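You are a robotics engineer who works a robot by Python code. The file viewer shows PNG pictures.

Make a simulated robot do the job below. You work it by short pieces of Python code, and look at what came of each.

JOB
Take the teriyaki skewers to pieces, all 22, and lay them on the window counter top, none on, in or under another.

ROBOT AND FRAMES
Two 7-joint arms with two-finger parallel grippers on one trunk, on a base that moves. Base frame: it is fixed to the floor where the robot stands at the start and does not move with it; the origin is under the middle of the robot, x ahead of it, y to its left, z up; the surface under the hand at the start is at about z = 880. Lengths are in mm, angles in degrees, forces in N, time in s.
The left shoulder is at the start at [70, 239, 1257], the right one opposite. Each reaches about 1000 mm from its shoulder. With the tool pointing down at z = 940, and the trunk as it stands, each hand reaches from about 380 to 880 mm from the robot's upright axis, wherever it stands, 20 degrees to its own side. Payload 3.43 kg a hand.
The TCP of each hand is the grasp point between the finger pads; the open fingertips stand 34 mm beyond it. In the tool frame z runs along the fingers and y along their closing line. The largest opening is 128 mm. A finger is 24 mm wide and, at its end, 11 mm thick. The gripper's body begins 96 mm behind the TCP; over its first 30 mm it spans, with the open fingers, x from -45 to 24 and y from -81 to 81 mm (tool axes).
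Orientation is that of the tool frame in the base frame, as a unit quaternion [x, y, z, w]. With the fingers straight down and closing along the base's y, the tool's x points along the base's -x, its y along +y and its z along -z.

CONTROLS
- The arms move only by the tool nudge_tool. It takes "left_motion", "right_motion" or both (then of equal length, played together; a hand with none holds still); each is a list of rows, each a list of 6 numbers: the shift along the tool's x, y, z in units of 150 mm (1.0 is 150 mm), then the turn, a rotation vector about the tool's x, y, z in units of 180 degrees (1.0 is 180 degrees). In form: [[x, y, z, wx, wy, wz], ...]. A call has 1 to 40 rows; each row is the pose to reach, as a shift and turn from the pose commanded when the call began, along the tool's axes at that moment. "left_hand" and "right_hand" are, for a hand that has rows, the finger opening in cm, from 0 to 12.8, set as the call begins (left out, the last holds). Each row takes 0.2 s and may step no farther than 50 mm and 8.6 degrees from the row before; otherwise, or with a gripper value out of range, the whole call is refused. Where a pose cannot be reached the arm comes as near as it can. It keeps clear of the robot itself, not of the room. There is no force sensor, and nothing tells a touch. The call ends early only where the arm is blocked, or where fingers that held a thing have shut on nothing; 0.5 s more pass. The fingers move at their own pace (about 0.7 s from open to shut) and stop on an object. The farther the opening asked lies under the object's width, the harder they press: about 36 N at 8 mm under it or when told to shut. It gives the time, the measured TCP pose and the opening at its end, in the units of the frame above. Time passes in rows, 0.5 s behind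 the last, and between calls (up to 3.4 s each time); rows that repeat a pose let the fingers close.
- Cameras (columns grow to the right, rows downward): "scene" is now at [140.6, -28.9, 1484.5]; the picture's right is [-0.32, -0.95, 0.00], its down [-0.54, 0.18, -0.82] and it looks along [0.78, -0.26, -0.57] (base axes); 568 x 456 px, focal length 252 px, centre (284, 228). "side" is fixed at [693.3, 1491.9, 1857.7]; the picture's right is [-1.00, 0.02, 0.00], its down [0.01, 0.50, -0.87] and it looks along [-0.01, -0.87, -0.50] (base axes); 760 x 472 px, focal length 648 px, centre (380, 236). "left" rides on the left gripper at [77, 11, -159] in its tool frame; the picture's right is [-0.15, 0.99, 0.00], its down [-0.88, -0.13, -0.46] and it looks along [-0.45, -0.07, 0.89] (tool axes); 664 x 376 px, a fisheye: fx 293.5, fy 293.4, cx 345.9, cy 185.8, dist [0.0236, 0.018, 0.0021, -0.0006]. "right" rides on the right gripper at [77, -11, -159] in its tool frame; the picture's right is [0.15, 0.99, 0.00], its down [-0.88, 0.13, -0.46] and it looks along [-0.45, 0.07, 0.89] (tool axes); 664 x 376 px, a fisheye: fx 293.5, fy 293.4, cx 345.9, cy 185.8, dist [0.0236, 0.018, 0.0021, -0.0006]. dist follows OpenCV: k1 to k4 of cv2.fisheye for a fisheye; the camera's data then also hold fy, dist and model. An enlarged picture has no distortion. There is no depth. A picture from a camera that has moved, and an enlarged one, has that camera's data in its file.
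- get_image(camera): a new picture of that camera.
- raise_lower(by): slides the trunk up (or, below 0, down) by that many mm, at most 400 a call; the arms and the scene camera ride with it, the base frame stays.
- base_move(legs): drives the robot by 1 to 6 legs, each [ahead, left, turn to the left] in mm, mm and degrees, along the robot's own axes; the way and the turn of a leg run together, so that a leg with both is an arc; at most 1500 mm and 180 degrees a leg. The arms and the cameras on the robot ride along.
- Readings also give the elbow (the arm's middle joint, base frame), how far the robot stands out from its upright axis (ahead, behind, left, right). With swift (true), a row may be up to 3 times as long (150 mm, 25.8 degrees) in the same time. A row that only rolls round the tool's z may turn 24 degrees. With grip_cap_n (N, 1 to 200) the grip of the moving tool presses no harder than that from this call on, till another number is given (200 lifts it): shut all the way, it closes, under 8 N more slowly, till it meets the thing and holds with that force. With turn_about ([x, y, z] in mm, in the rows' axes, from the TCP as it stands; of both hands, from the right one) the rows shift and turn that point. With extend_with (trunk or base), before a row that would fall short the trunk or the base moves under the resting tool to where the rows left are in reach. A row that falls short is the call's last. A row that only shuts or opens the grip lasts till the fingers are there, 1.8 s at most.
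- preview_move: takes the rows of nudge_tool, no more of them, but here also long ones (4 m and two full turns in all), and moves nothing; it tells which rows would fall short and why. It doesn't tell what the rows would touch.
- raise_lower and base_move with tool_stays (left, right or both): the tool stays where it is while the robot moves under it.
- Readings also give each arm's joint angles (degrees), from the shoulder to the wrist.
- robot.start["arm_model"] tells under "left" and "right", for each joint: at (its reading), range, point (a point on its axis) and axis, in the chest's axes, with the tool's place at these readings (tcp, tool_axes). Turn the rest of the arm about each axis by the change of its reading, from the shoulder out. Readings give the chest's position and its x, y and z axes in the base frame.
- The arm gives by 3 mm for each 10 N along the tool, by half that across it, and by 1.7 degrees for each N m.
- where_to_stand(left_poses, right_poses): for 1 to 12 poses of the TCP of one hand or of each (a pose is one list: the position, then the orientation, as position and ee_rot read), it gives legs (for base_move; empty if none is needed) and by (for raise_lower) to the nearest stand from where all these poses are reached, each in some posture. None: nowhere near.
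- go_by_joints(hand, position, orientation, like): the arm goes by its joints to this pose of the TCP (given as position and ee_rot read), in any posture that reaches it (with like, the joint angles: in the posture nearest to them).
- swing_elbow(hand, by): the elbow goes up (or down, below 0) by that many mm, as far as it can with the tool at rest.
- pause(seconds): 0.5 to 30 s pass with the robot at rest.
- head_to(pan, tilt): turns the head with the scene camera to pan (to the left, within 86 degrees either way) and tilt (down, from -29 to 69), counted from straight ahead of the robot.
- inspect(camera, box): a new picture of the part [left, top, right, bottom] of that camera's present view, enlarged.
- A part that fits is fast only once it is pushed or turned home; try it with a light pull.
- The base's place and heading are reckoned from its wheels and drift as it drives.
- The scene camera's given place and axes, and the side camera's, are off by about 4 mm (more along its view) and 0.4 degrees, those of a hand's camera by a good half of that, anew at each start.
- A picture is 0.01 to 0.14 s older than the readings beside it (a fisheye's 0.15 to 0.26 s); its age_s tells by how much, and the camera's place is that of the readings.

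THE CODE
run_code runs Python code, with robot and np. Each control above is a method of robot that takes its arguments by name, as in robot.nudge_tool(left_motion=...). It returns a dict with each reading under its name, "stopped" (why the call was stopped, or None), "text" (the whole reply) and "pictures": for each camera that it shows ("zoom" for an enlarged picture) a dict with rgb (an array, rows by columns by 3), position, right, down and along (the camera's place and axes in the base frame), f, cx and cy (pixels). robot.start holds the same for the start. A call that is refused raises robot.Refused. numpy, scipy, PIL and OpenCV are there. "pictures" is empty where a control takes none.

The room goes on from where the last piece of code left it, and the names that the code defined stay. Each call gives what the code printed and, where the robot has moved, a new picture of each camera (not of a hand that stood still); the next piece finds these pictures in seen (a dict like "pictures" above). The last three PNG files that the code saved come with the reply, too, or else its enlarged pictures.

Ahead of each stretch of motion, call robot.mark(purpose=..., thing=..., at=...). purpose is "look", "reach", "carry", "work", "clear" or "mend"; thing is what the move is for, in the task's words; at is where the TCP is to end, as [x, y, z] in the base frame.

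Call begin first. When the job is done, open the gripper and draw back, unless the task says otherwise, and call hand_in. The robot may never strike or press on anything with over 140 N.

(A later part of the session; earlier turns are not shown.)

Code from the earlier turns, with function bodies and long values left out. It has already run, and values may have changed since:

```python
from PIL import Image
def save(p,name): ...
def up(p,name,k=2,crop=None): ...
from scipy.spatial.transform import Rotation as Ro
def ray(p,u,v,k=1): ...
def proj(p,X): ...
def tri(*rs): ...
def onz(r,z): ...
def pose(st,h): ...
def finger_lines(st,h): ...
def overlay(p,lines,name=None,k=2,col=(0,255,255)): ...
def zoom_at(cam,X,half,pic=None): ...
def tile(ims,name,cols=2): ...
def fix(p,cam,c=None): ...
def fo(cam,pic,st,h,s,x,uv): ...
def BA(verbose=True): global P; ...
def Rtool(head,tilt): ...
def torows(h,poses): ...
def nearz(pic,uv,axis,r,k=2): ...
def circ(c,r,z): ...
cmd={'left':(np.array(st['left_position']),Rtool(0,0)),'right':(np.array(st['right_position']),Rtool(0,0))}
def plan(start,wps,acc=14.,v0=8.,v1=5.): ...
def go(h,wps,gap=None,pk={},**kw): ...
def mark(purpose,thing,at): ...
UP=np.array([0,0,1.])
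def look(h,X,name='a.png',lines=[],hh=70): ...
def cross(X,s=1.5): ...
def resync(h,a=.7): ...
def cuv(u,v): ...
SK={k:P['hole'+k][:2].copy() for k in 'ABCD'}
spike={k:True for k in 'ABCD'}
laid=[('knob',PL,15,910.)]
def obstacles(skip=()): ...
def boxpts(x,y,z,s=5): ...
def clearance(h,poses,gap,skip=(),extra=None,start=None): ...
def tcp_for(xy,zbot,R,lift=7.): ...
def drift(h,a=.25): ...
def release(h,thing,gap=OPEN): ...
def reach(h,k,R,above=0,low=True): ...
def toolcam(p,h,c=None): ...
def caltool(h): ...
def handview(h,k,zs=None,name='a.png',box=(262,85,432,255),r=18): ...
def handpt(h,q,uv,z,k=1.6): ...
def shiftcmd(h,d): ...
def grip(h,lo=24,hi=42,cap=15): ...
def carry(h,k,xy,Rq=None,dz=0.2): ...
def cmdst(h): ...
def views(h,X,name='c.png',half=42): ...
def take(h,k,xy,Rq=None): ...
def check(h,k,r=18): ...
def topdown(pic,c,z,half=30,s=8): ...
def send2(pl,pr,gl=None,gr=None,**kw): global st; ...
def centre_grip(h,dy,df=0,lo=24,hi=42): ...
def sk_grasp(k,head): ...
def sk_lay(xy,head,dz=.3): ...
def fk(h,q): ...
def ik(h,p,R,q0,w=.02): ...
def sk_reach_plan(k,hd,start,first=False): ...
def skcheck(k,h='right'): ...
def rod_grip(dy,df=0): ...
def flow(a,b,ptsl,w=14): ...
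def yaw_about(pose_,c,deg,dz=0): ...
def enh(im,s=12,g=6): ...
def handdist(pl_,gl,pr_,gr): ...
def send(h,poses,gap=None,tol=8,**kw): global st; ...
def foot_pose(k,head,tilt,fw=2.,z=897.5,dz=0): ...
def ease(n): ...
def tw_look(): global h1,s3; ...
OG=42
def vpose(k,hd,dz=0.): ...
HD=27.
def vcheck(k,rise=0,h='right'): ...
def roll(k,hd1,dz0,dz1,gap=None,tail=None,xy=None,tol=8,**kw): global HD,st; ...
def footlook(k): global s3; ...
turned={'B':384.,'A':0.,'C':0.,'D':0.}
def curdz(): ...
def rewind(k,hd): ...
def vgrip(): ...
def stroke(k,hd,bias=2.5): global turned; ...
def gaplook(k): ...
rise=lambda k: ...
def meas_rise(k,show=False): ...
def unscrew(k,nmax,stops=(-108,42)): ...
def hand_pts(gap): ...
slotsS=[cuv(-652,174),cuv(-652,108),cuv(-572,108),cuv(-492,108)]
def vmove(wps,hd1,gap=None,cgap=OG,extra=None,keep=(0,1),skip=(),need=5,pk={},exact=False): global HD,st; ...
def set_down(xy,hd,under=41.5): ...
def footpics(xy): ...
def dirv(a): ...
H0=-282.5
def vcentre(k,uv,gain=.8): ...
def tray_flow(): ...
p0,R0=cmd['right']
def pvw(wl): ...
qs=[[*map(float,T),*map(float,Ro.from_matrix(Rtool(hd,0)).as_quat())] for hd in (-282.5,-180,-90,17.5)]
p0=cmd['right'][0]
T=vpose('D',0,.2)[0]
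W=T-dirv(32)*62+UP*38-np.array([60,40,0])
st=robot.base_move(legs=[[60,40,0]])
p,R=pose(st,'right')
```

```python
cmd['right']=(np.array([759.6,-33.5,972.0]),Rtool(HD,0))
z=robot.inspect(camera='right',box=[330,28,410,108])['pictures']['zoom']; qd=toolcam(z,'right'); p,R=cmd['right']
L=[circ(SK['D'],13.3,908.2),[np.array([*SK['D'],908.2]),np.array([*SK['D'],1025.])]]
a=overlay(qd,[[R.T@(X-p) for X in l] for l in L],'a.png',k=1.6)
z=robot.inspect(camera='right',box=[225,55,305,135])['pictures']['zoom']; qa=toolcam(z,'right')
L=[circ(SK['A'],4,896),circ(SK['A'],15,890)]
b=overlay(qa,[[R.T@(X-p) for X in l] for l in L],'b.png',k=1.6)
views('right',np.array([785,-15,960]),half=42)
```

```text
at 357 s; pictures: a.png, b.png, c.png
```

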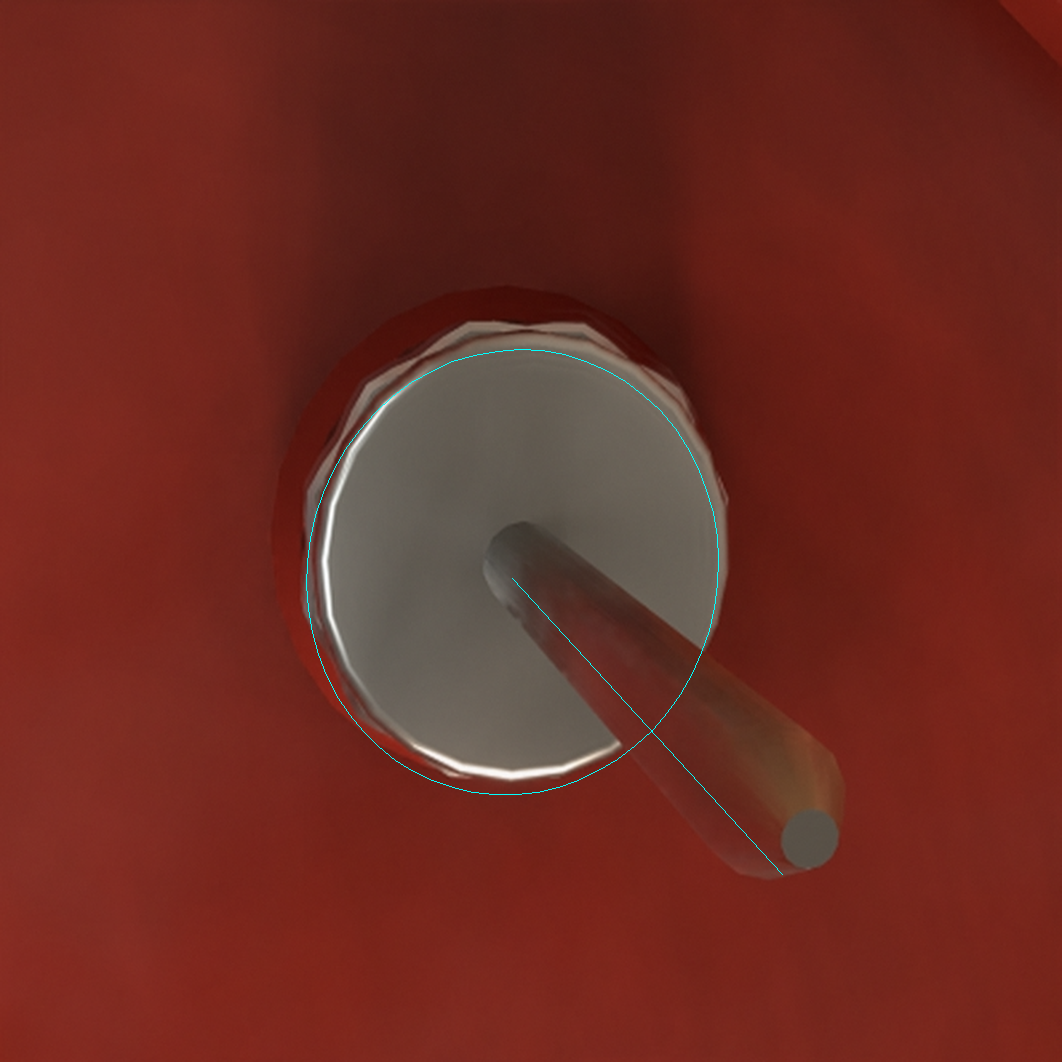

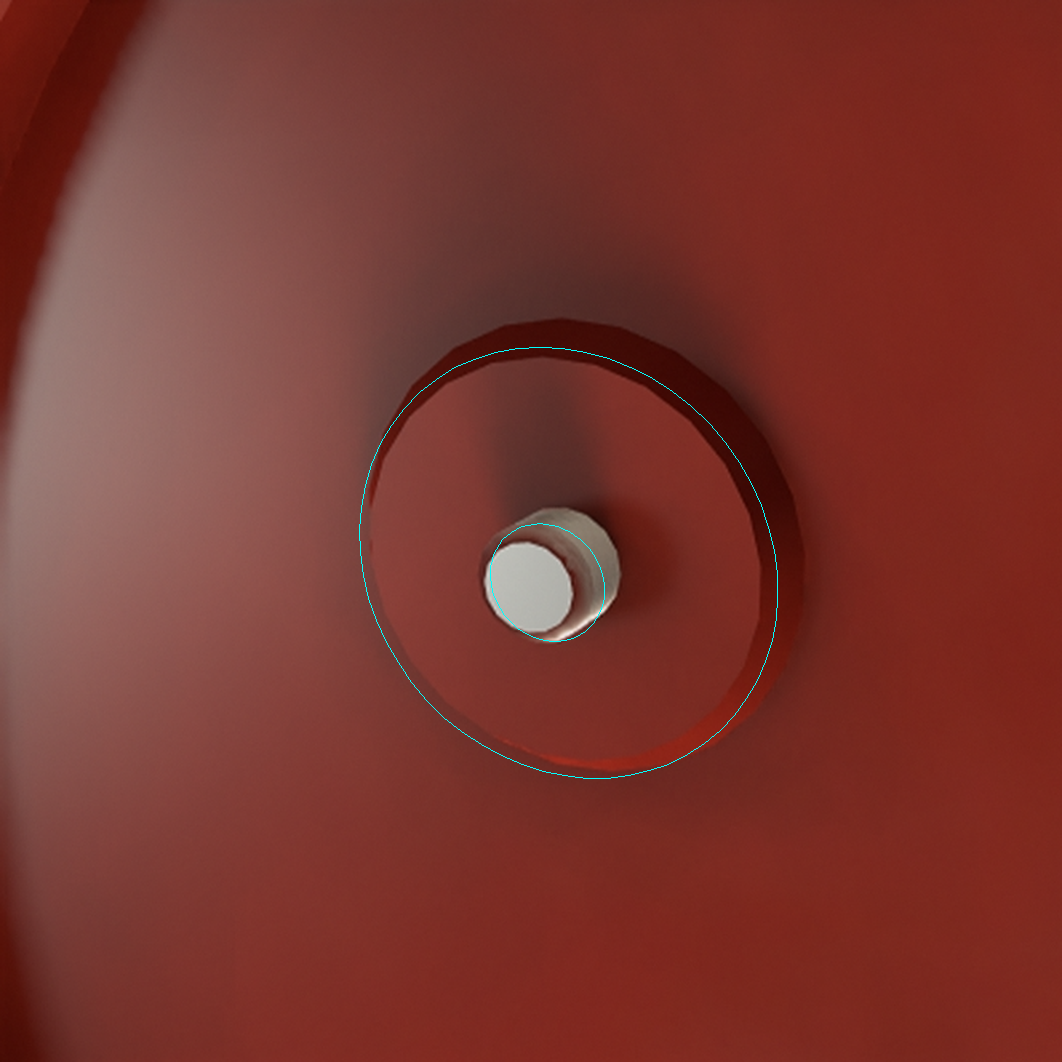

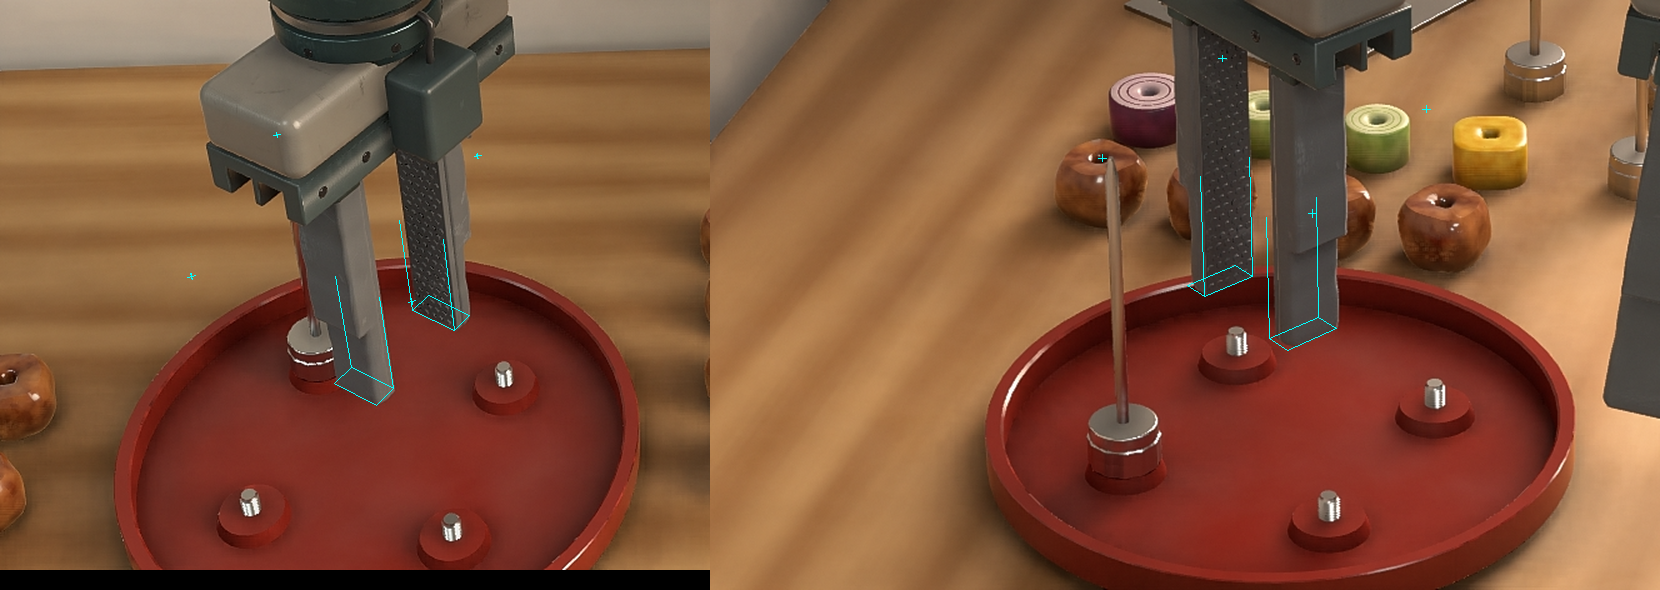

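```python
c=handpt('right',qd,(519,563),908.2)[:2]; print(c)
for uv in [(468,322),(588,324),(365,385),(308,490),(727,498)]:
    d=handpt('right',qd,uv,903)[:2]-c; print(round(np.degrees(np.arctan2(d[1],d[0]))%30,1),round(np.linalg.norm(d),1))
SK['D']=c.copy(); T=vpose('D',0,.2)[0]; turned['D']=0
mark('reach','skewer',T)
vmove([(T+UP*20,20,(14,8)),(T+UP*7,12,0)],-200,keep=(0,0),skip=('tray',),need=1.5)
roll('D',H0,curdz(),.2); q_=vcheck('D')
print([l for l in st['text'].split('\n') if 'allow' in l])
```

```text
[813.9   1.6]
2.4 14.3
1.3 14.4
2.8 14.3
2.0 14.1
2.9 14.3
clear [(6.5, 'sockD'), (11.9, 'spikeD'), (27.9, 'table'), (29.4, 'sockC')] hd -182.0
vmove 5 t 358.6 p [814.8   1.  941.9] err [ 0.9 -0.6  1. ] [0.23, -0.12, 0.28] gap 41.4 q [88.4, 7.0, -102.0, 54.2, -84.2, 78.8, 48.7] elbow [557.4, -220.0, 1243.1] None
roll 6 t 360.5 p [815.    1.7 934.3] err [1.1 0.1 0.4] [-0.07, 0.09, -0.09] gap 41.4 q [88.7, 6.3, -104.2, 53.3, -82.4, 77.7, 149.0] None
["right joints allow a turn about the tool's z of: [20.0, -320.0]"]
at 361 s; pictures: scene, right, side, a.png, c.png
```

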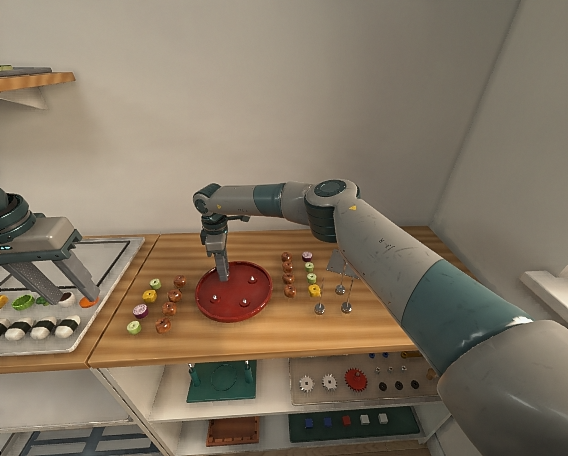

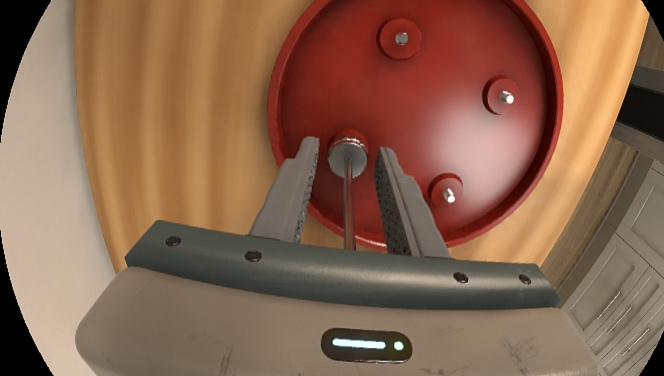

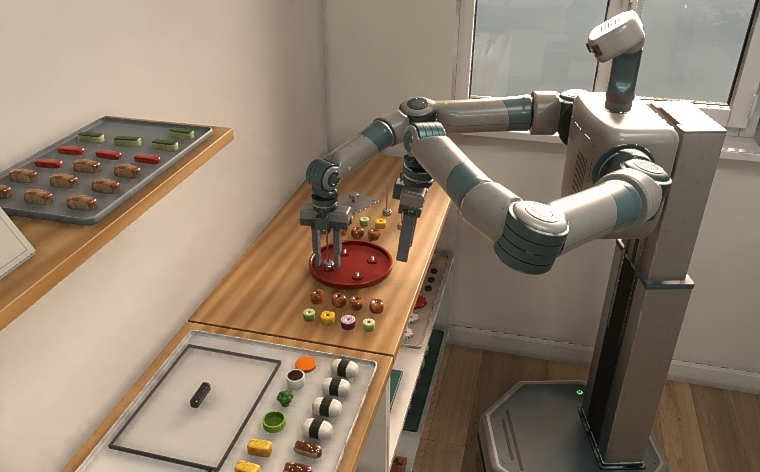

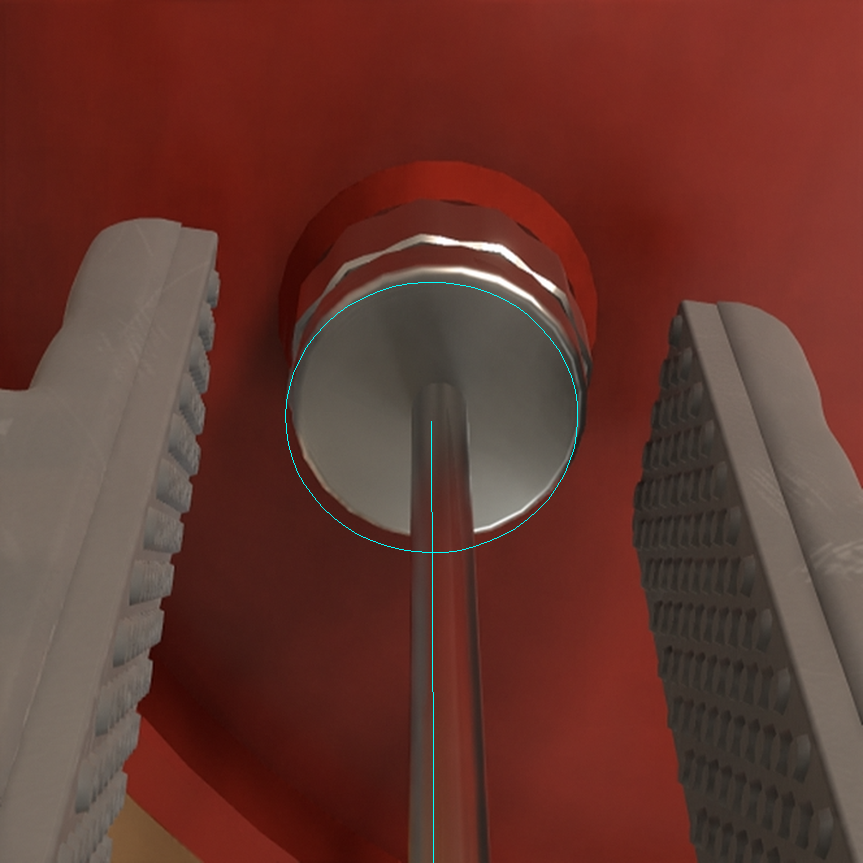

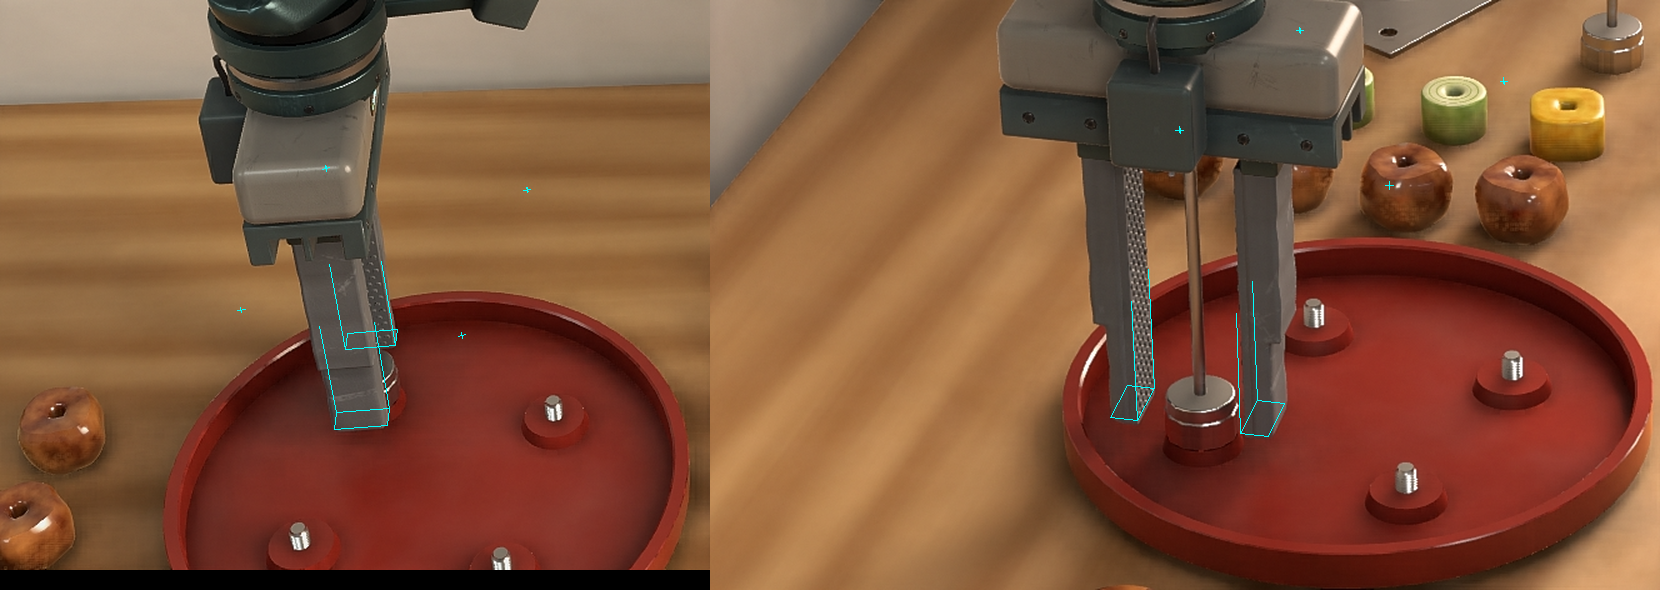

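```python
vcentre('D',(438,409),gain=.7); stroke('D',H0+300,.8); q_=vcheck('D',rise('D'))
```

```text
offset [-0.8 -1.7]
right 1 rows t 361.3 p [814.3  -0.2 935.2] err [ 0.4 -1.8  1.3] [-0.22, 0.27, -0.09] gap 34.5 q [88.8, 6.5, -104.2, 53.6, -82.5, 77.7, 148.9] stop None
right 1 rows t 361.9 p [814.2   0.1 935.3] err [ 0.3 -1.5  1.4] [-0.22, 0.27, -0.0] gap 26.6 q [88.7, 6.4, -104.2, 53.3, -82.4, 77.8, 148.8] stop None
roll 15 t 365.5 p [814.9  -0.4 934.9] err [ 1.  -2.  -0.6] [0.08, 0.24, 0.11] gap 26.6 q [86.5, 7.2, -98.5, 54.0, -87.5, 80.5, -150.9] None
turned 300.0 rise 1.0416666666666667
at 365 s; pictures: scene, right, side, a.png, c.png
```

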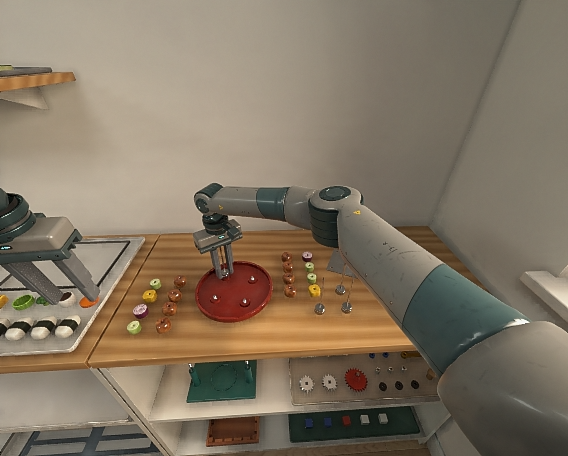

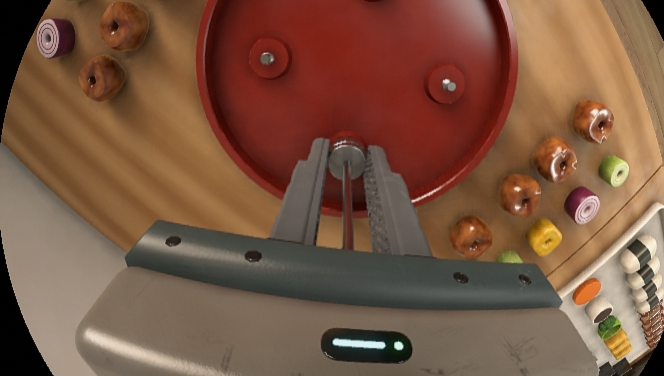

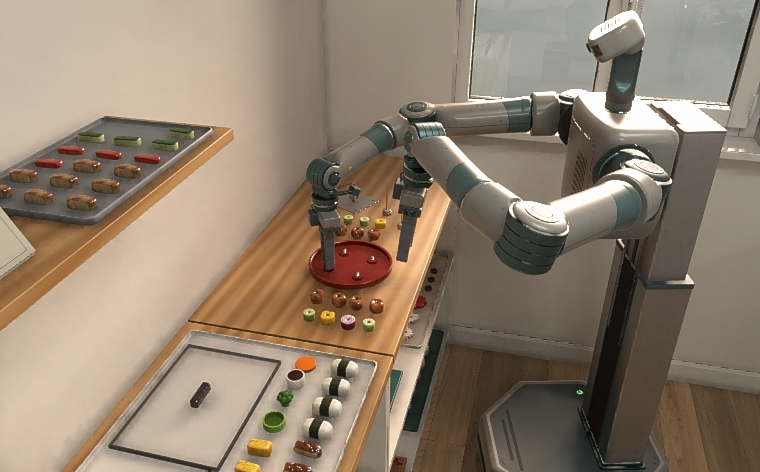

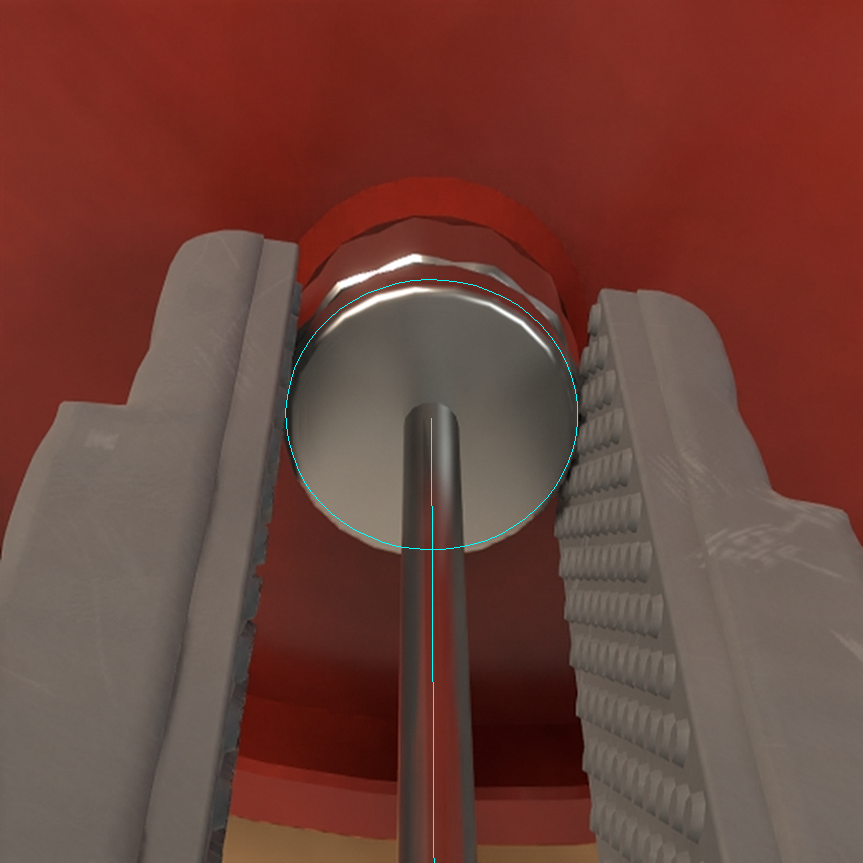

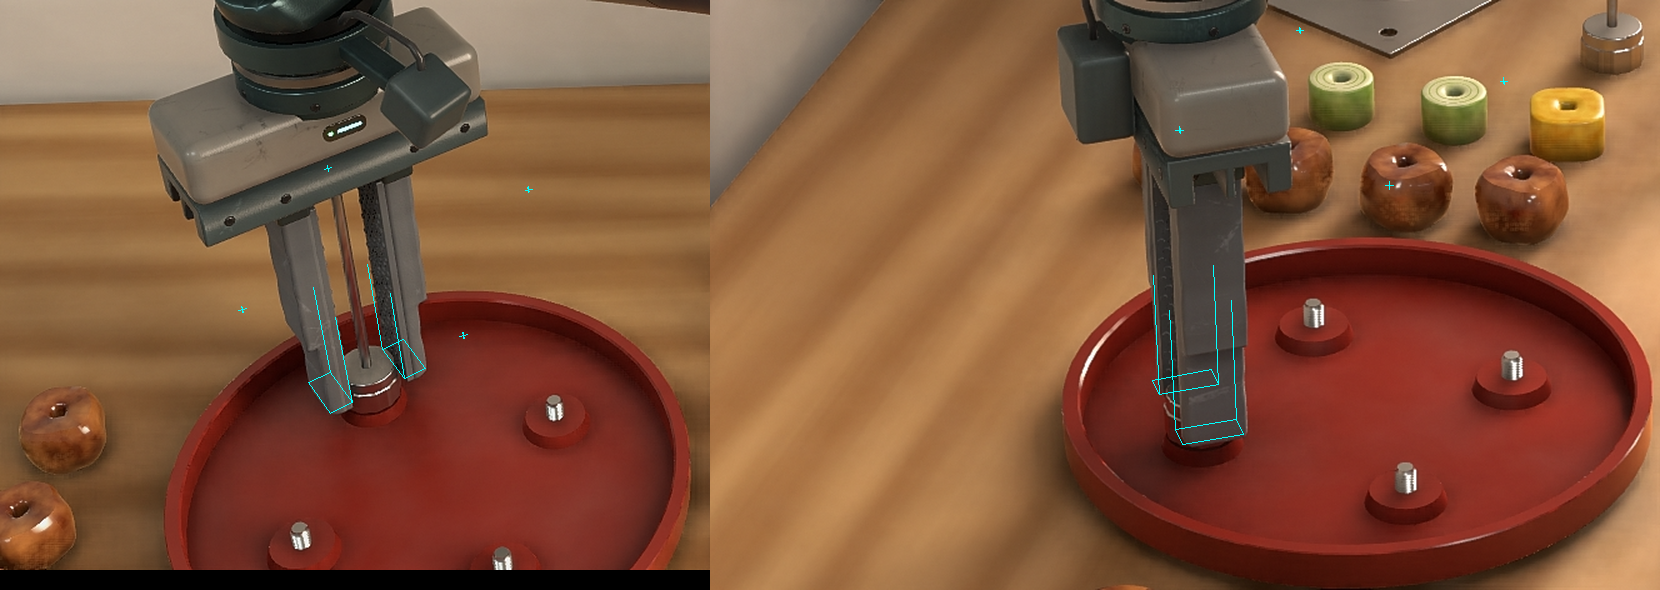

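```python
for i in range(3):
    rewind('D',H0); vgrip(); stroke('D',H0+300,.8)
rewind('D',H0); vgrip(); stroke('D',H0+300,3.2); tile(gaplook('D'),'a.png')
```

```text
right 1 rows t 366.4 p [814.7  -1.1 937.1] err [ 0.8 -2.7  1.6] [-0.03, 0.23, -0.01] gap 42.6 q [86.6, 7.2, -98.5, 53.8, -87.5, 80.7, -150.9] stop None
roll 15 t 370.2 p [813.7  -1.  935.2] err [-0.2 -2.6  0.3] [0.16, -0.02, -0.16] gap 42.6 q [88.8, 7.0, -103.9, 54.5, -82.8, 77.6, 149.6] None
right 1 rows t 370.9 p [813.9  -1.  935.2] err [-0.  -2.6  0.3] [-0.09, -0.07, -0.09] gap 26.4 q [88.8, 7.0, -104.0, 54.5, -82.9, 77.6, 149.4] stop None
roll 15 t 374.4 p [812.   -0.2 937.5] err [-1.9 -1.8  0.9] [-0.15, 0.21, 0.11] gap 26.4 q [86.1, 7.2, -97.3, 54.0, -88.5, 81.5, -150.7] None
turned 600.0 rise 2.0833333333333335
right 1 rows t 375.2 p [814.1  -1.5 935.8] err [ 0.2 -3.1 -0.8] [-0.05, 0.34, 0.22] gap 42.4 q [86.1, 7.1, -97.3, 53.5, -88.4, 81.6, -151.2] stop None
roll 15 t 378.6 p [813.8  -0.2 935.9] err [-0.1 -1.8 -0.1] [0.0, 0.0, -0.32] gap 42.4 q [89.1, 6.8, -104.7, 54.2, -82.1, 77.3, 149.4] None
right 1 rows t 379.2 p [813.5  -0.3 935.7] err [-0.4 -1.9 -0.3] [-0.07, 0.09, -0.0] gap 26.5 q [89.1, 6.7, -104.7, 54.0, -82.1, 77.4, 149.2] stop None
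roll 15 t 382.7 p [814.3   0.2 938.2] err [ 0.4 -1.4  0.6] [-0.02, 0.11, 0.22] gap 26.7 q [86.2, 7.2, -97.4, 53.8, -88.3, 81.4, -150.9] None
turned 900.0 rise 3.125
right 1 rows t 383.5 p [815.6   0.1 936.8] err [ 1.7 -1.5 -0.8] [-0.17, 0.32, 0.22] gap 42.4 q [86.2, 6.9, -97.4, 53.1, -88.2, 81.6, -151.5] stop None
roll 15 t 387.1 p [813.    1.  936.4] err [-0.9 -0.6 -0.6] [0.02, 0.16, -0.16] gap 42.4 q [89.3, 6.6, -105.1, 54.1, -81.6, 77.2, 149.2] None
right 1 rows t 387.6 p [813.2   0.7 936.4] err [-0.7 -0.9 -0.6] [-0.14, 0.18, -0.16] gap 26.6 q [89.3, 6.5, -105.1, 53.8, -81.6, 77.3, 149.2] stop None
roll 15 t 391.1 p [813.5   0.  937.7] err [-0.4 -1.6 -1. ] [0.13, -0.1, -0.01] gap 26.6 q [86.3, 7.4, -97.5, 54.4, -88.4, 81.0, -150.4] None
turned 1200.0 rise 4.166666666666667
right 1 rows t 391.9 p [814.1  -1.  938.5] err [ 0.2 -2.6 -0.2] [0.11, 0.02, -0.01] gap 41.5 q [86.4, 7.4, -97.5, 54.2, -88.3, 81.1, -150.5] stop None
roll 15 t 395.3 p [813.4  -0.4 938.6] err [-0.5 -2.   0.5] [0.0, 0.0, -0.0] gap 41.5 q [89.3, 6.7, -104.9, 54.0, -81.7, 77.3, 149.0] None
right 1 rows t 395.9 p [813.8  -0.3 938.1] err [-0.1 -1.9  0. ] [0.02, 0.16, -0.0] gap 26.8 q [89.3, 6.7, -104.9, 54.0, -81.7, 77.4, 148.9] stop None
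roll 15 t 399.5 p [814.4  -1.  941.6] err [ 0.5 -2.6 -0.5] [0.3, 0.28, 0.22] gap 26.8 q [86.5, 7.4, -97.2, 54.0, -88.1, 81.6, -151.1] None
turned 1500.0 rise 5.208333333333333
at 399 s; pictures: scene, right, side, a.png
```

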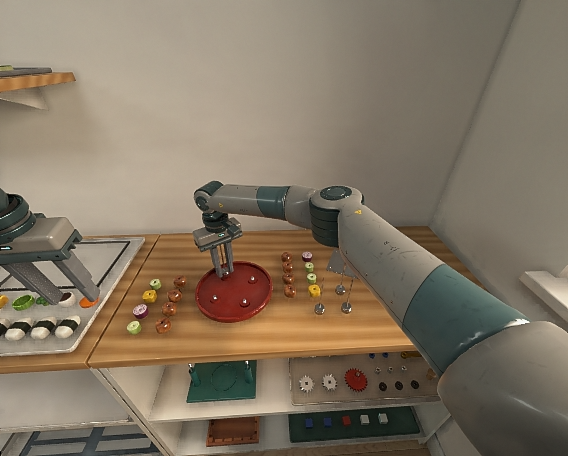

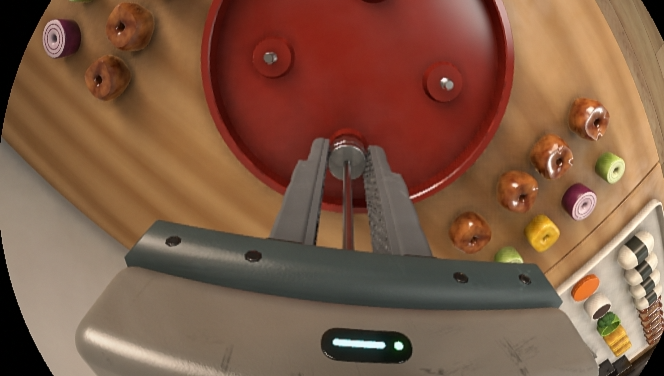

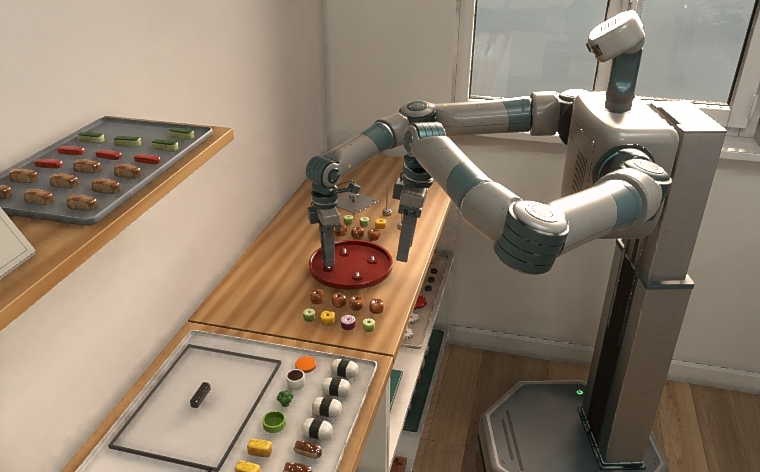

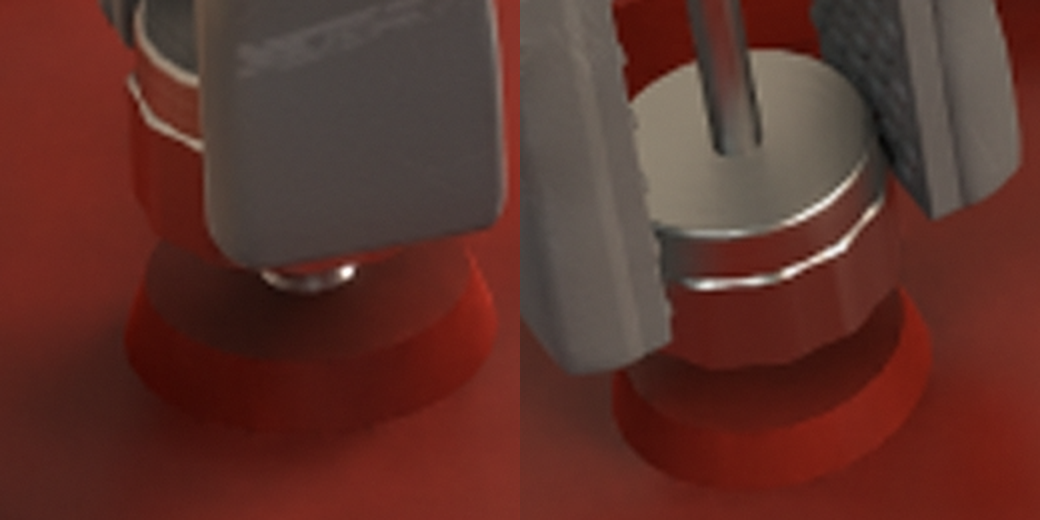

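```python
spike['D']=False; set_down(slotsS[3],-70,40.5)
tile(footpics(slotsS[3]),'a.png')
```

```text
clear [(-1.5, 'table'), (23.8, 'chickenC0'), (27.1, 'skewA'), (40.0, 'footA')] hd -58.10000000000001
vmove 13 t 402.4 p [ 622.4 -154.7  922.6] err [-1.  -2.3  3.1] [0.1, -0.06, 0.1] gap 26.8 q [89.3, 40.0, -104.1, 109.7, -95.7, 76.4, -51.5] elbow [477.2, -452.5, 1240.1] None
at 402 s; pictures: scene, right, side, a.png
```

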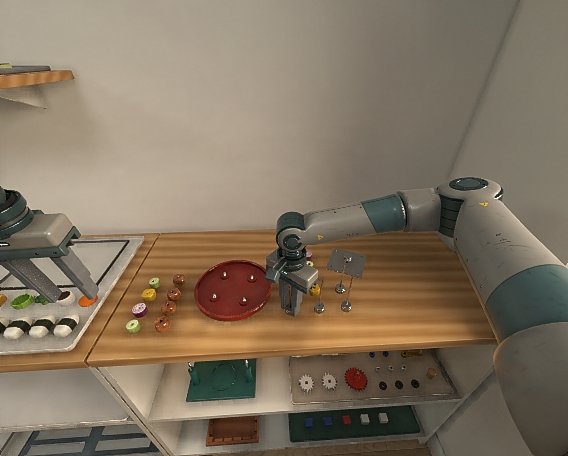

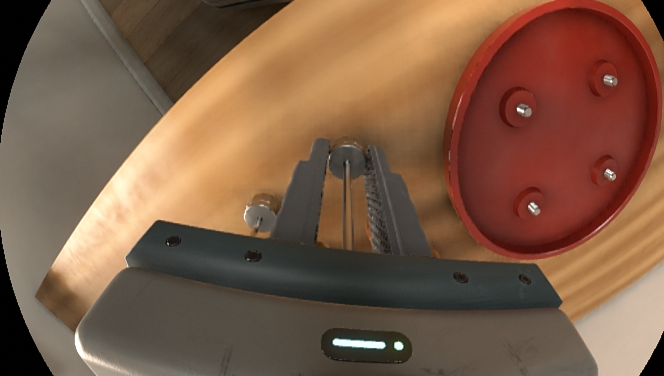

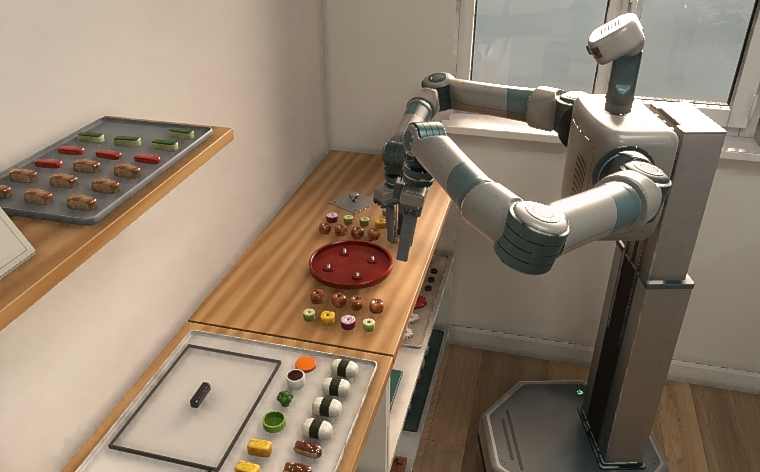

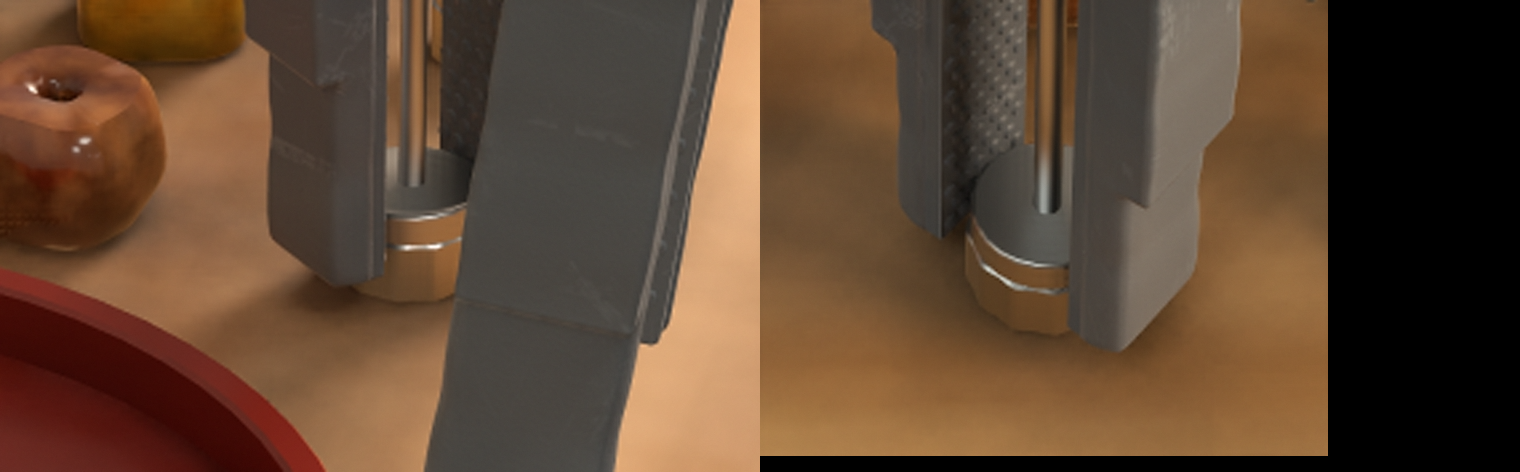

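```python
release('right','skewer',50)
laid.append(('skewD',slotsS[3],2.6,1013.5)); laid.append(('footD',slotsS[3],14.5,897.))
p0=cmd['right'][0]; E=p0+dirv(125)*70+UP*215
mark('clear','skewer',E)
vmove([(p0+UP*40,22,(20,40)),(E,40,0)],HD,cgap=50,skip=('tray',),need=3)
def zz(cam,box,name,k=2):
    z=robot.inspect(camera=cam,box=box)['pictures']['zoom']; im=Image.fromarray(z['rgb']); im.resize((int(im.width*k),int(im.height*k)),Image.LANCZOS).save(name); return z
z1=zz('scene',[110,225,380,350],'a.png',2.4); z2=zz('side',[280,170,440,345],'b.png',2)
```

```text
right 1 rows t 403.2 p [ 623.4 -153.5  919.6] err [-0.  -1.1  0.1] [0.16, 0.04, 0.1] gap 50.5 q [89.2, 39.9, -104.1, 109.6, -95.8, 76.3, -51.4] stop None
clear [(5.3, 'skewD'), (9.8, 'table'), (10.5, 'footD'), (21.0, 'chickenC0')] hd -58.10000000000001
vmove 10 t 405.7 p [ 583.8  -97.6 1134.3] err [ 0.5 -2.6 -0.2] [0.0, 0.0, 0.1] gap 50.5 q [107.4, 35.5, -93.4, 114.3, -74.5, 90.2, -43.4] elbow [479.6, -423.9, 1361.8] None
at 406 s; pictures: scene, right, side, a.png, b.png
```

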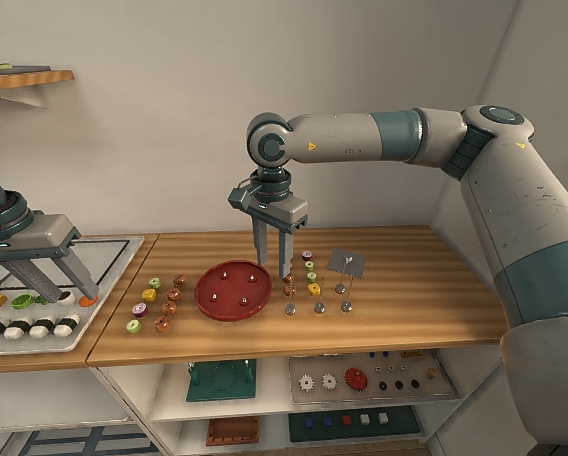

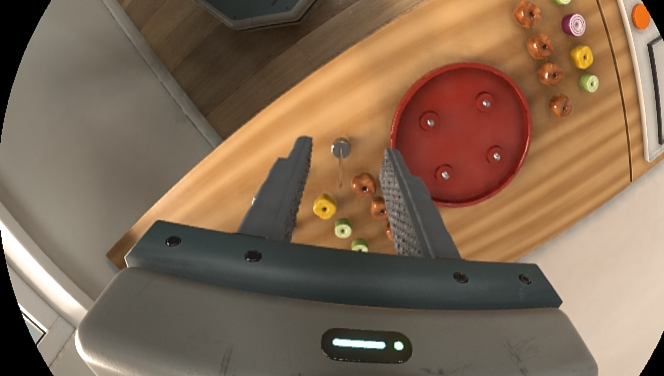

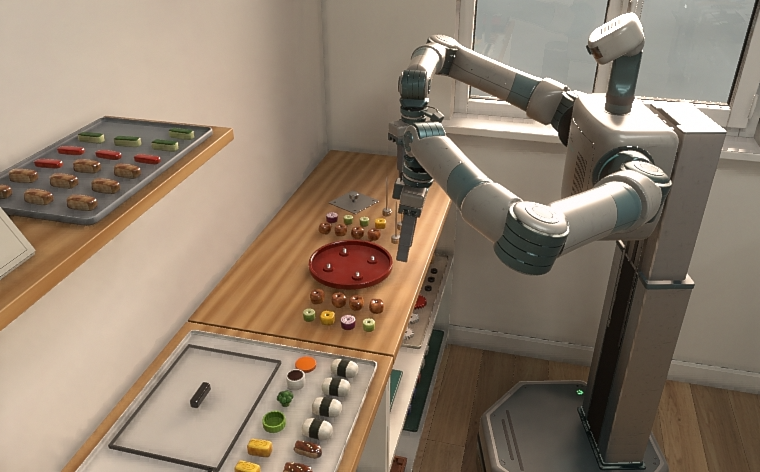

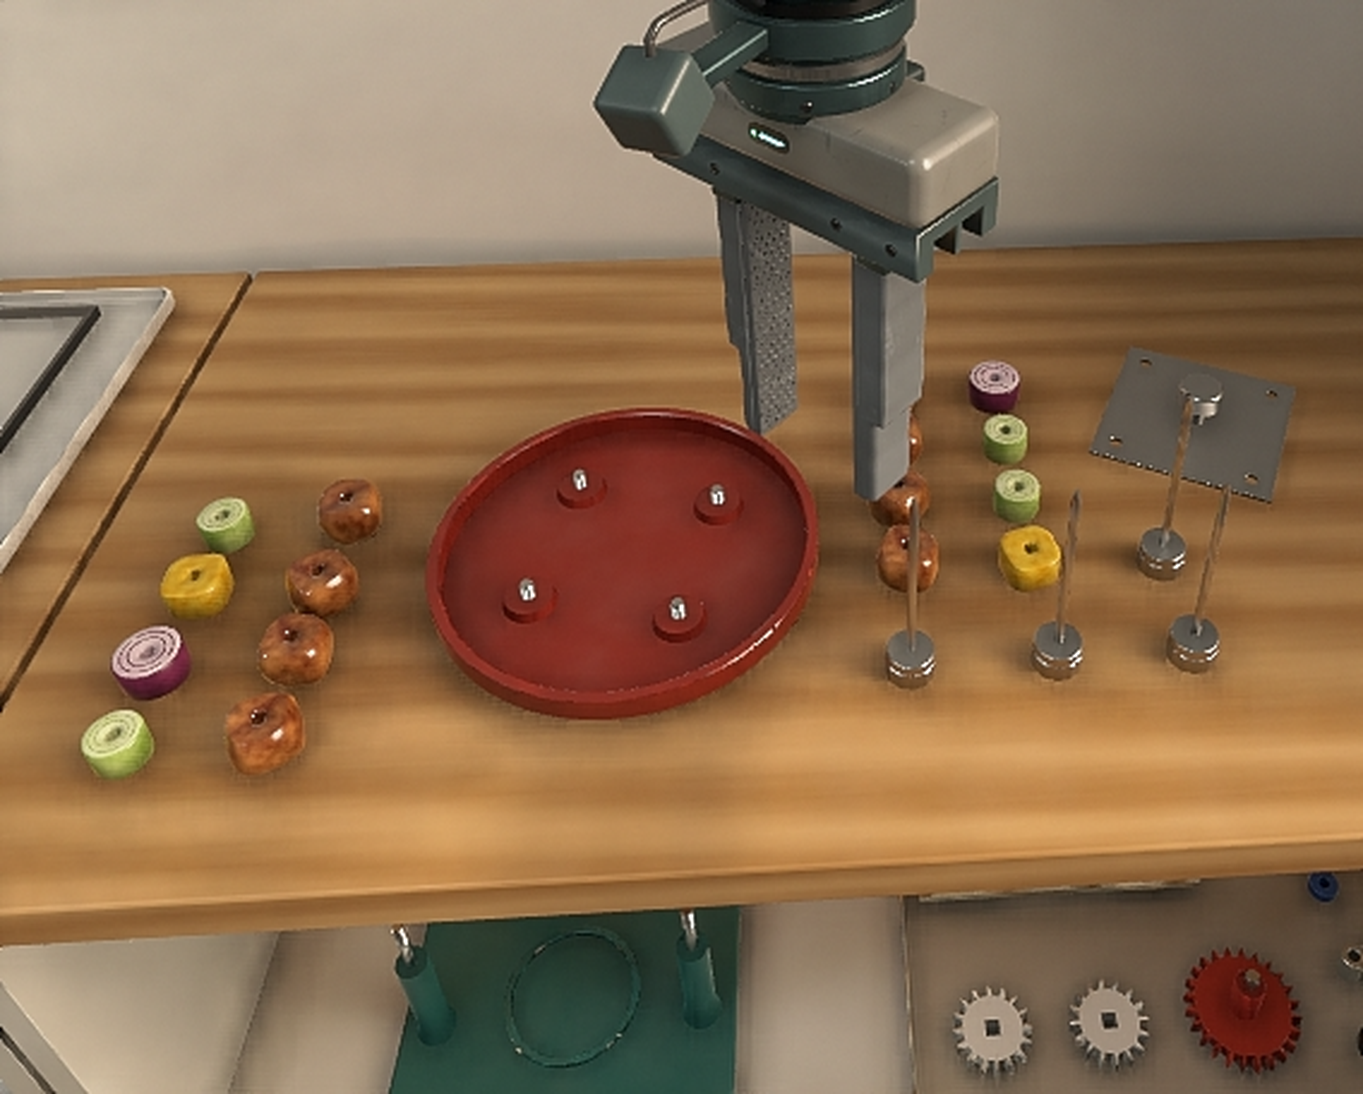

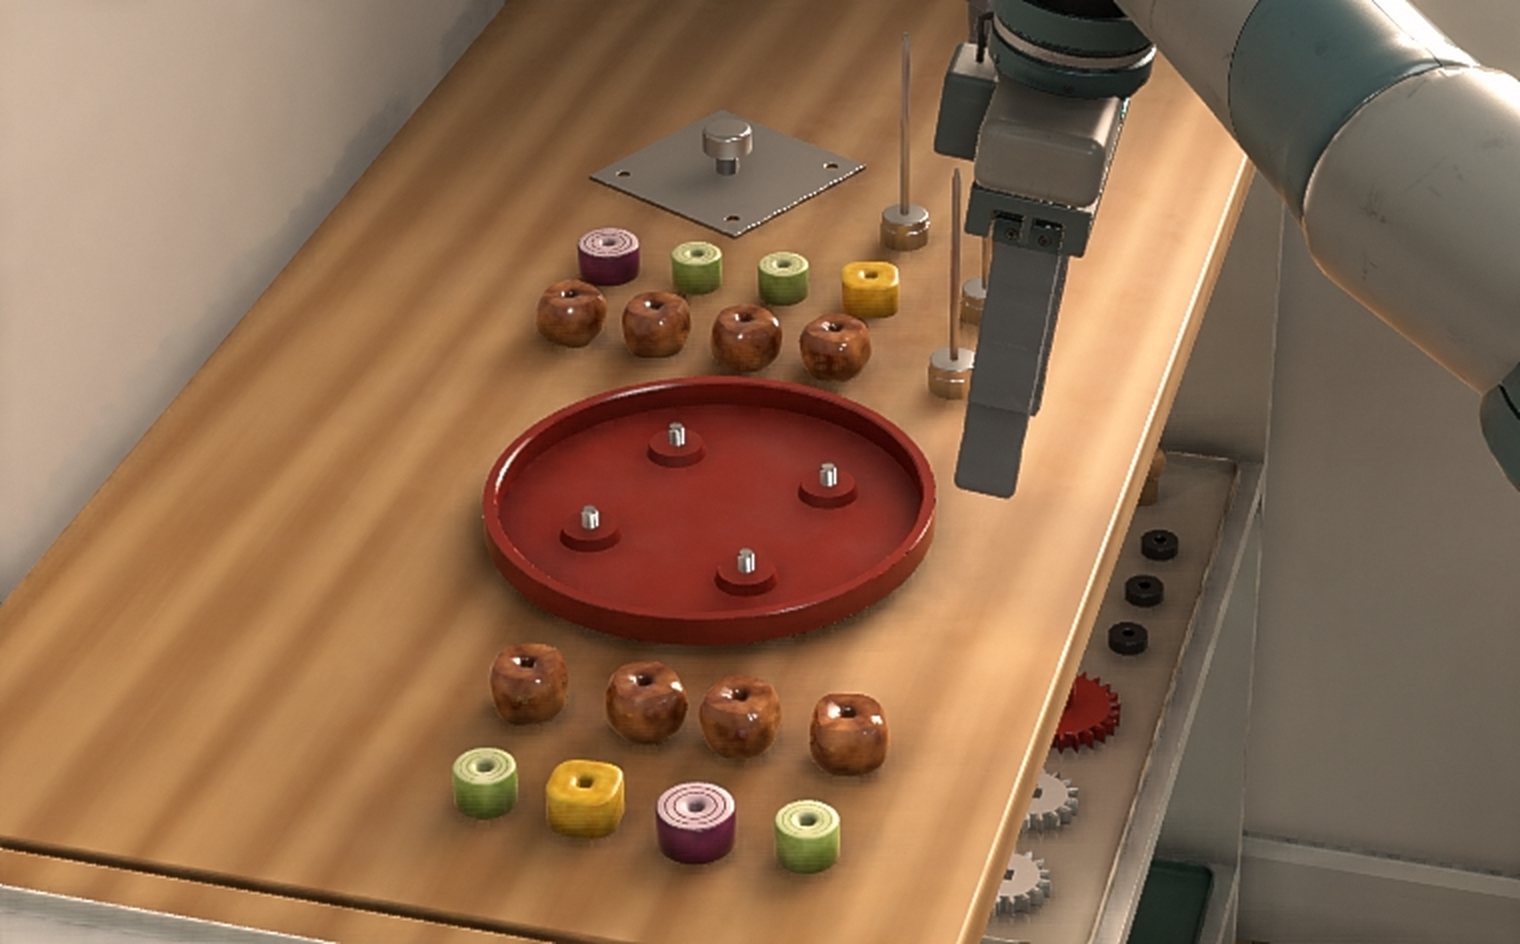

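Request:
hand_in()

```text
Handed in.
```

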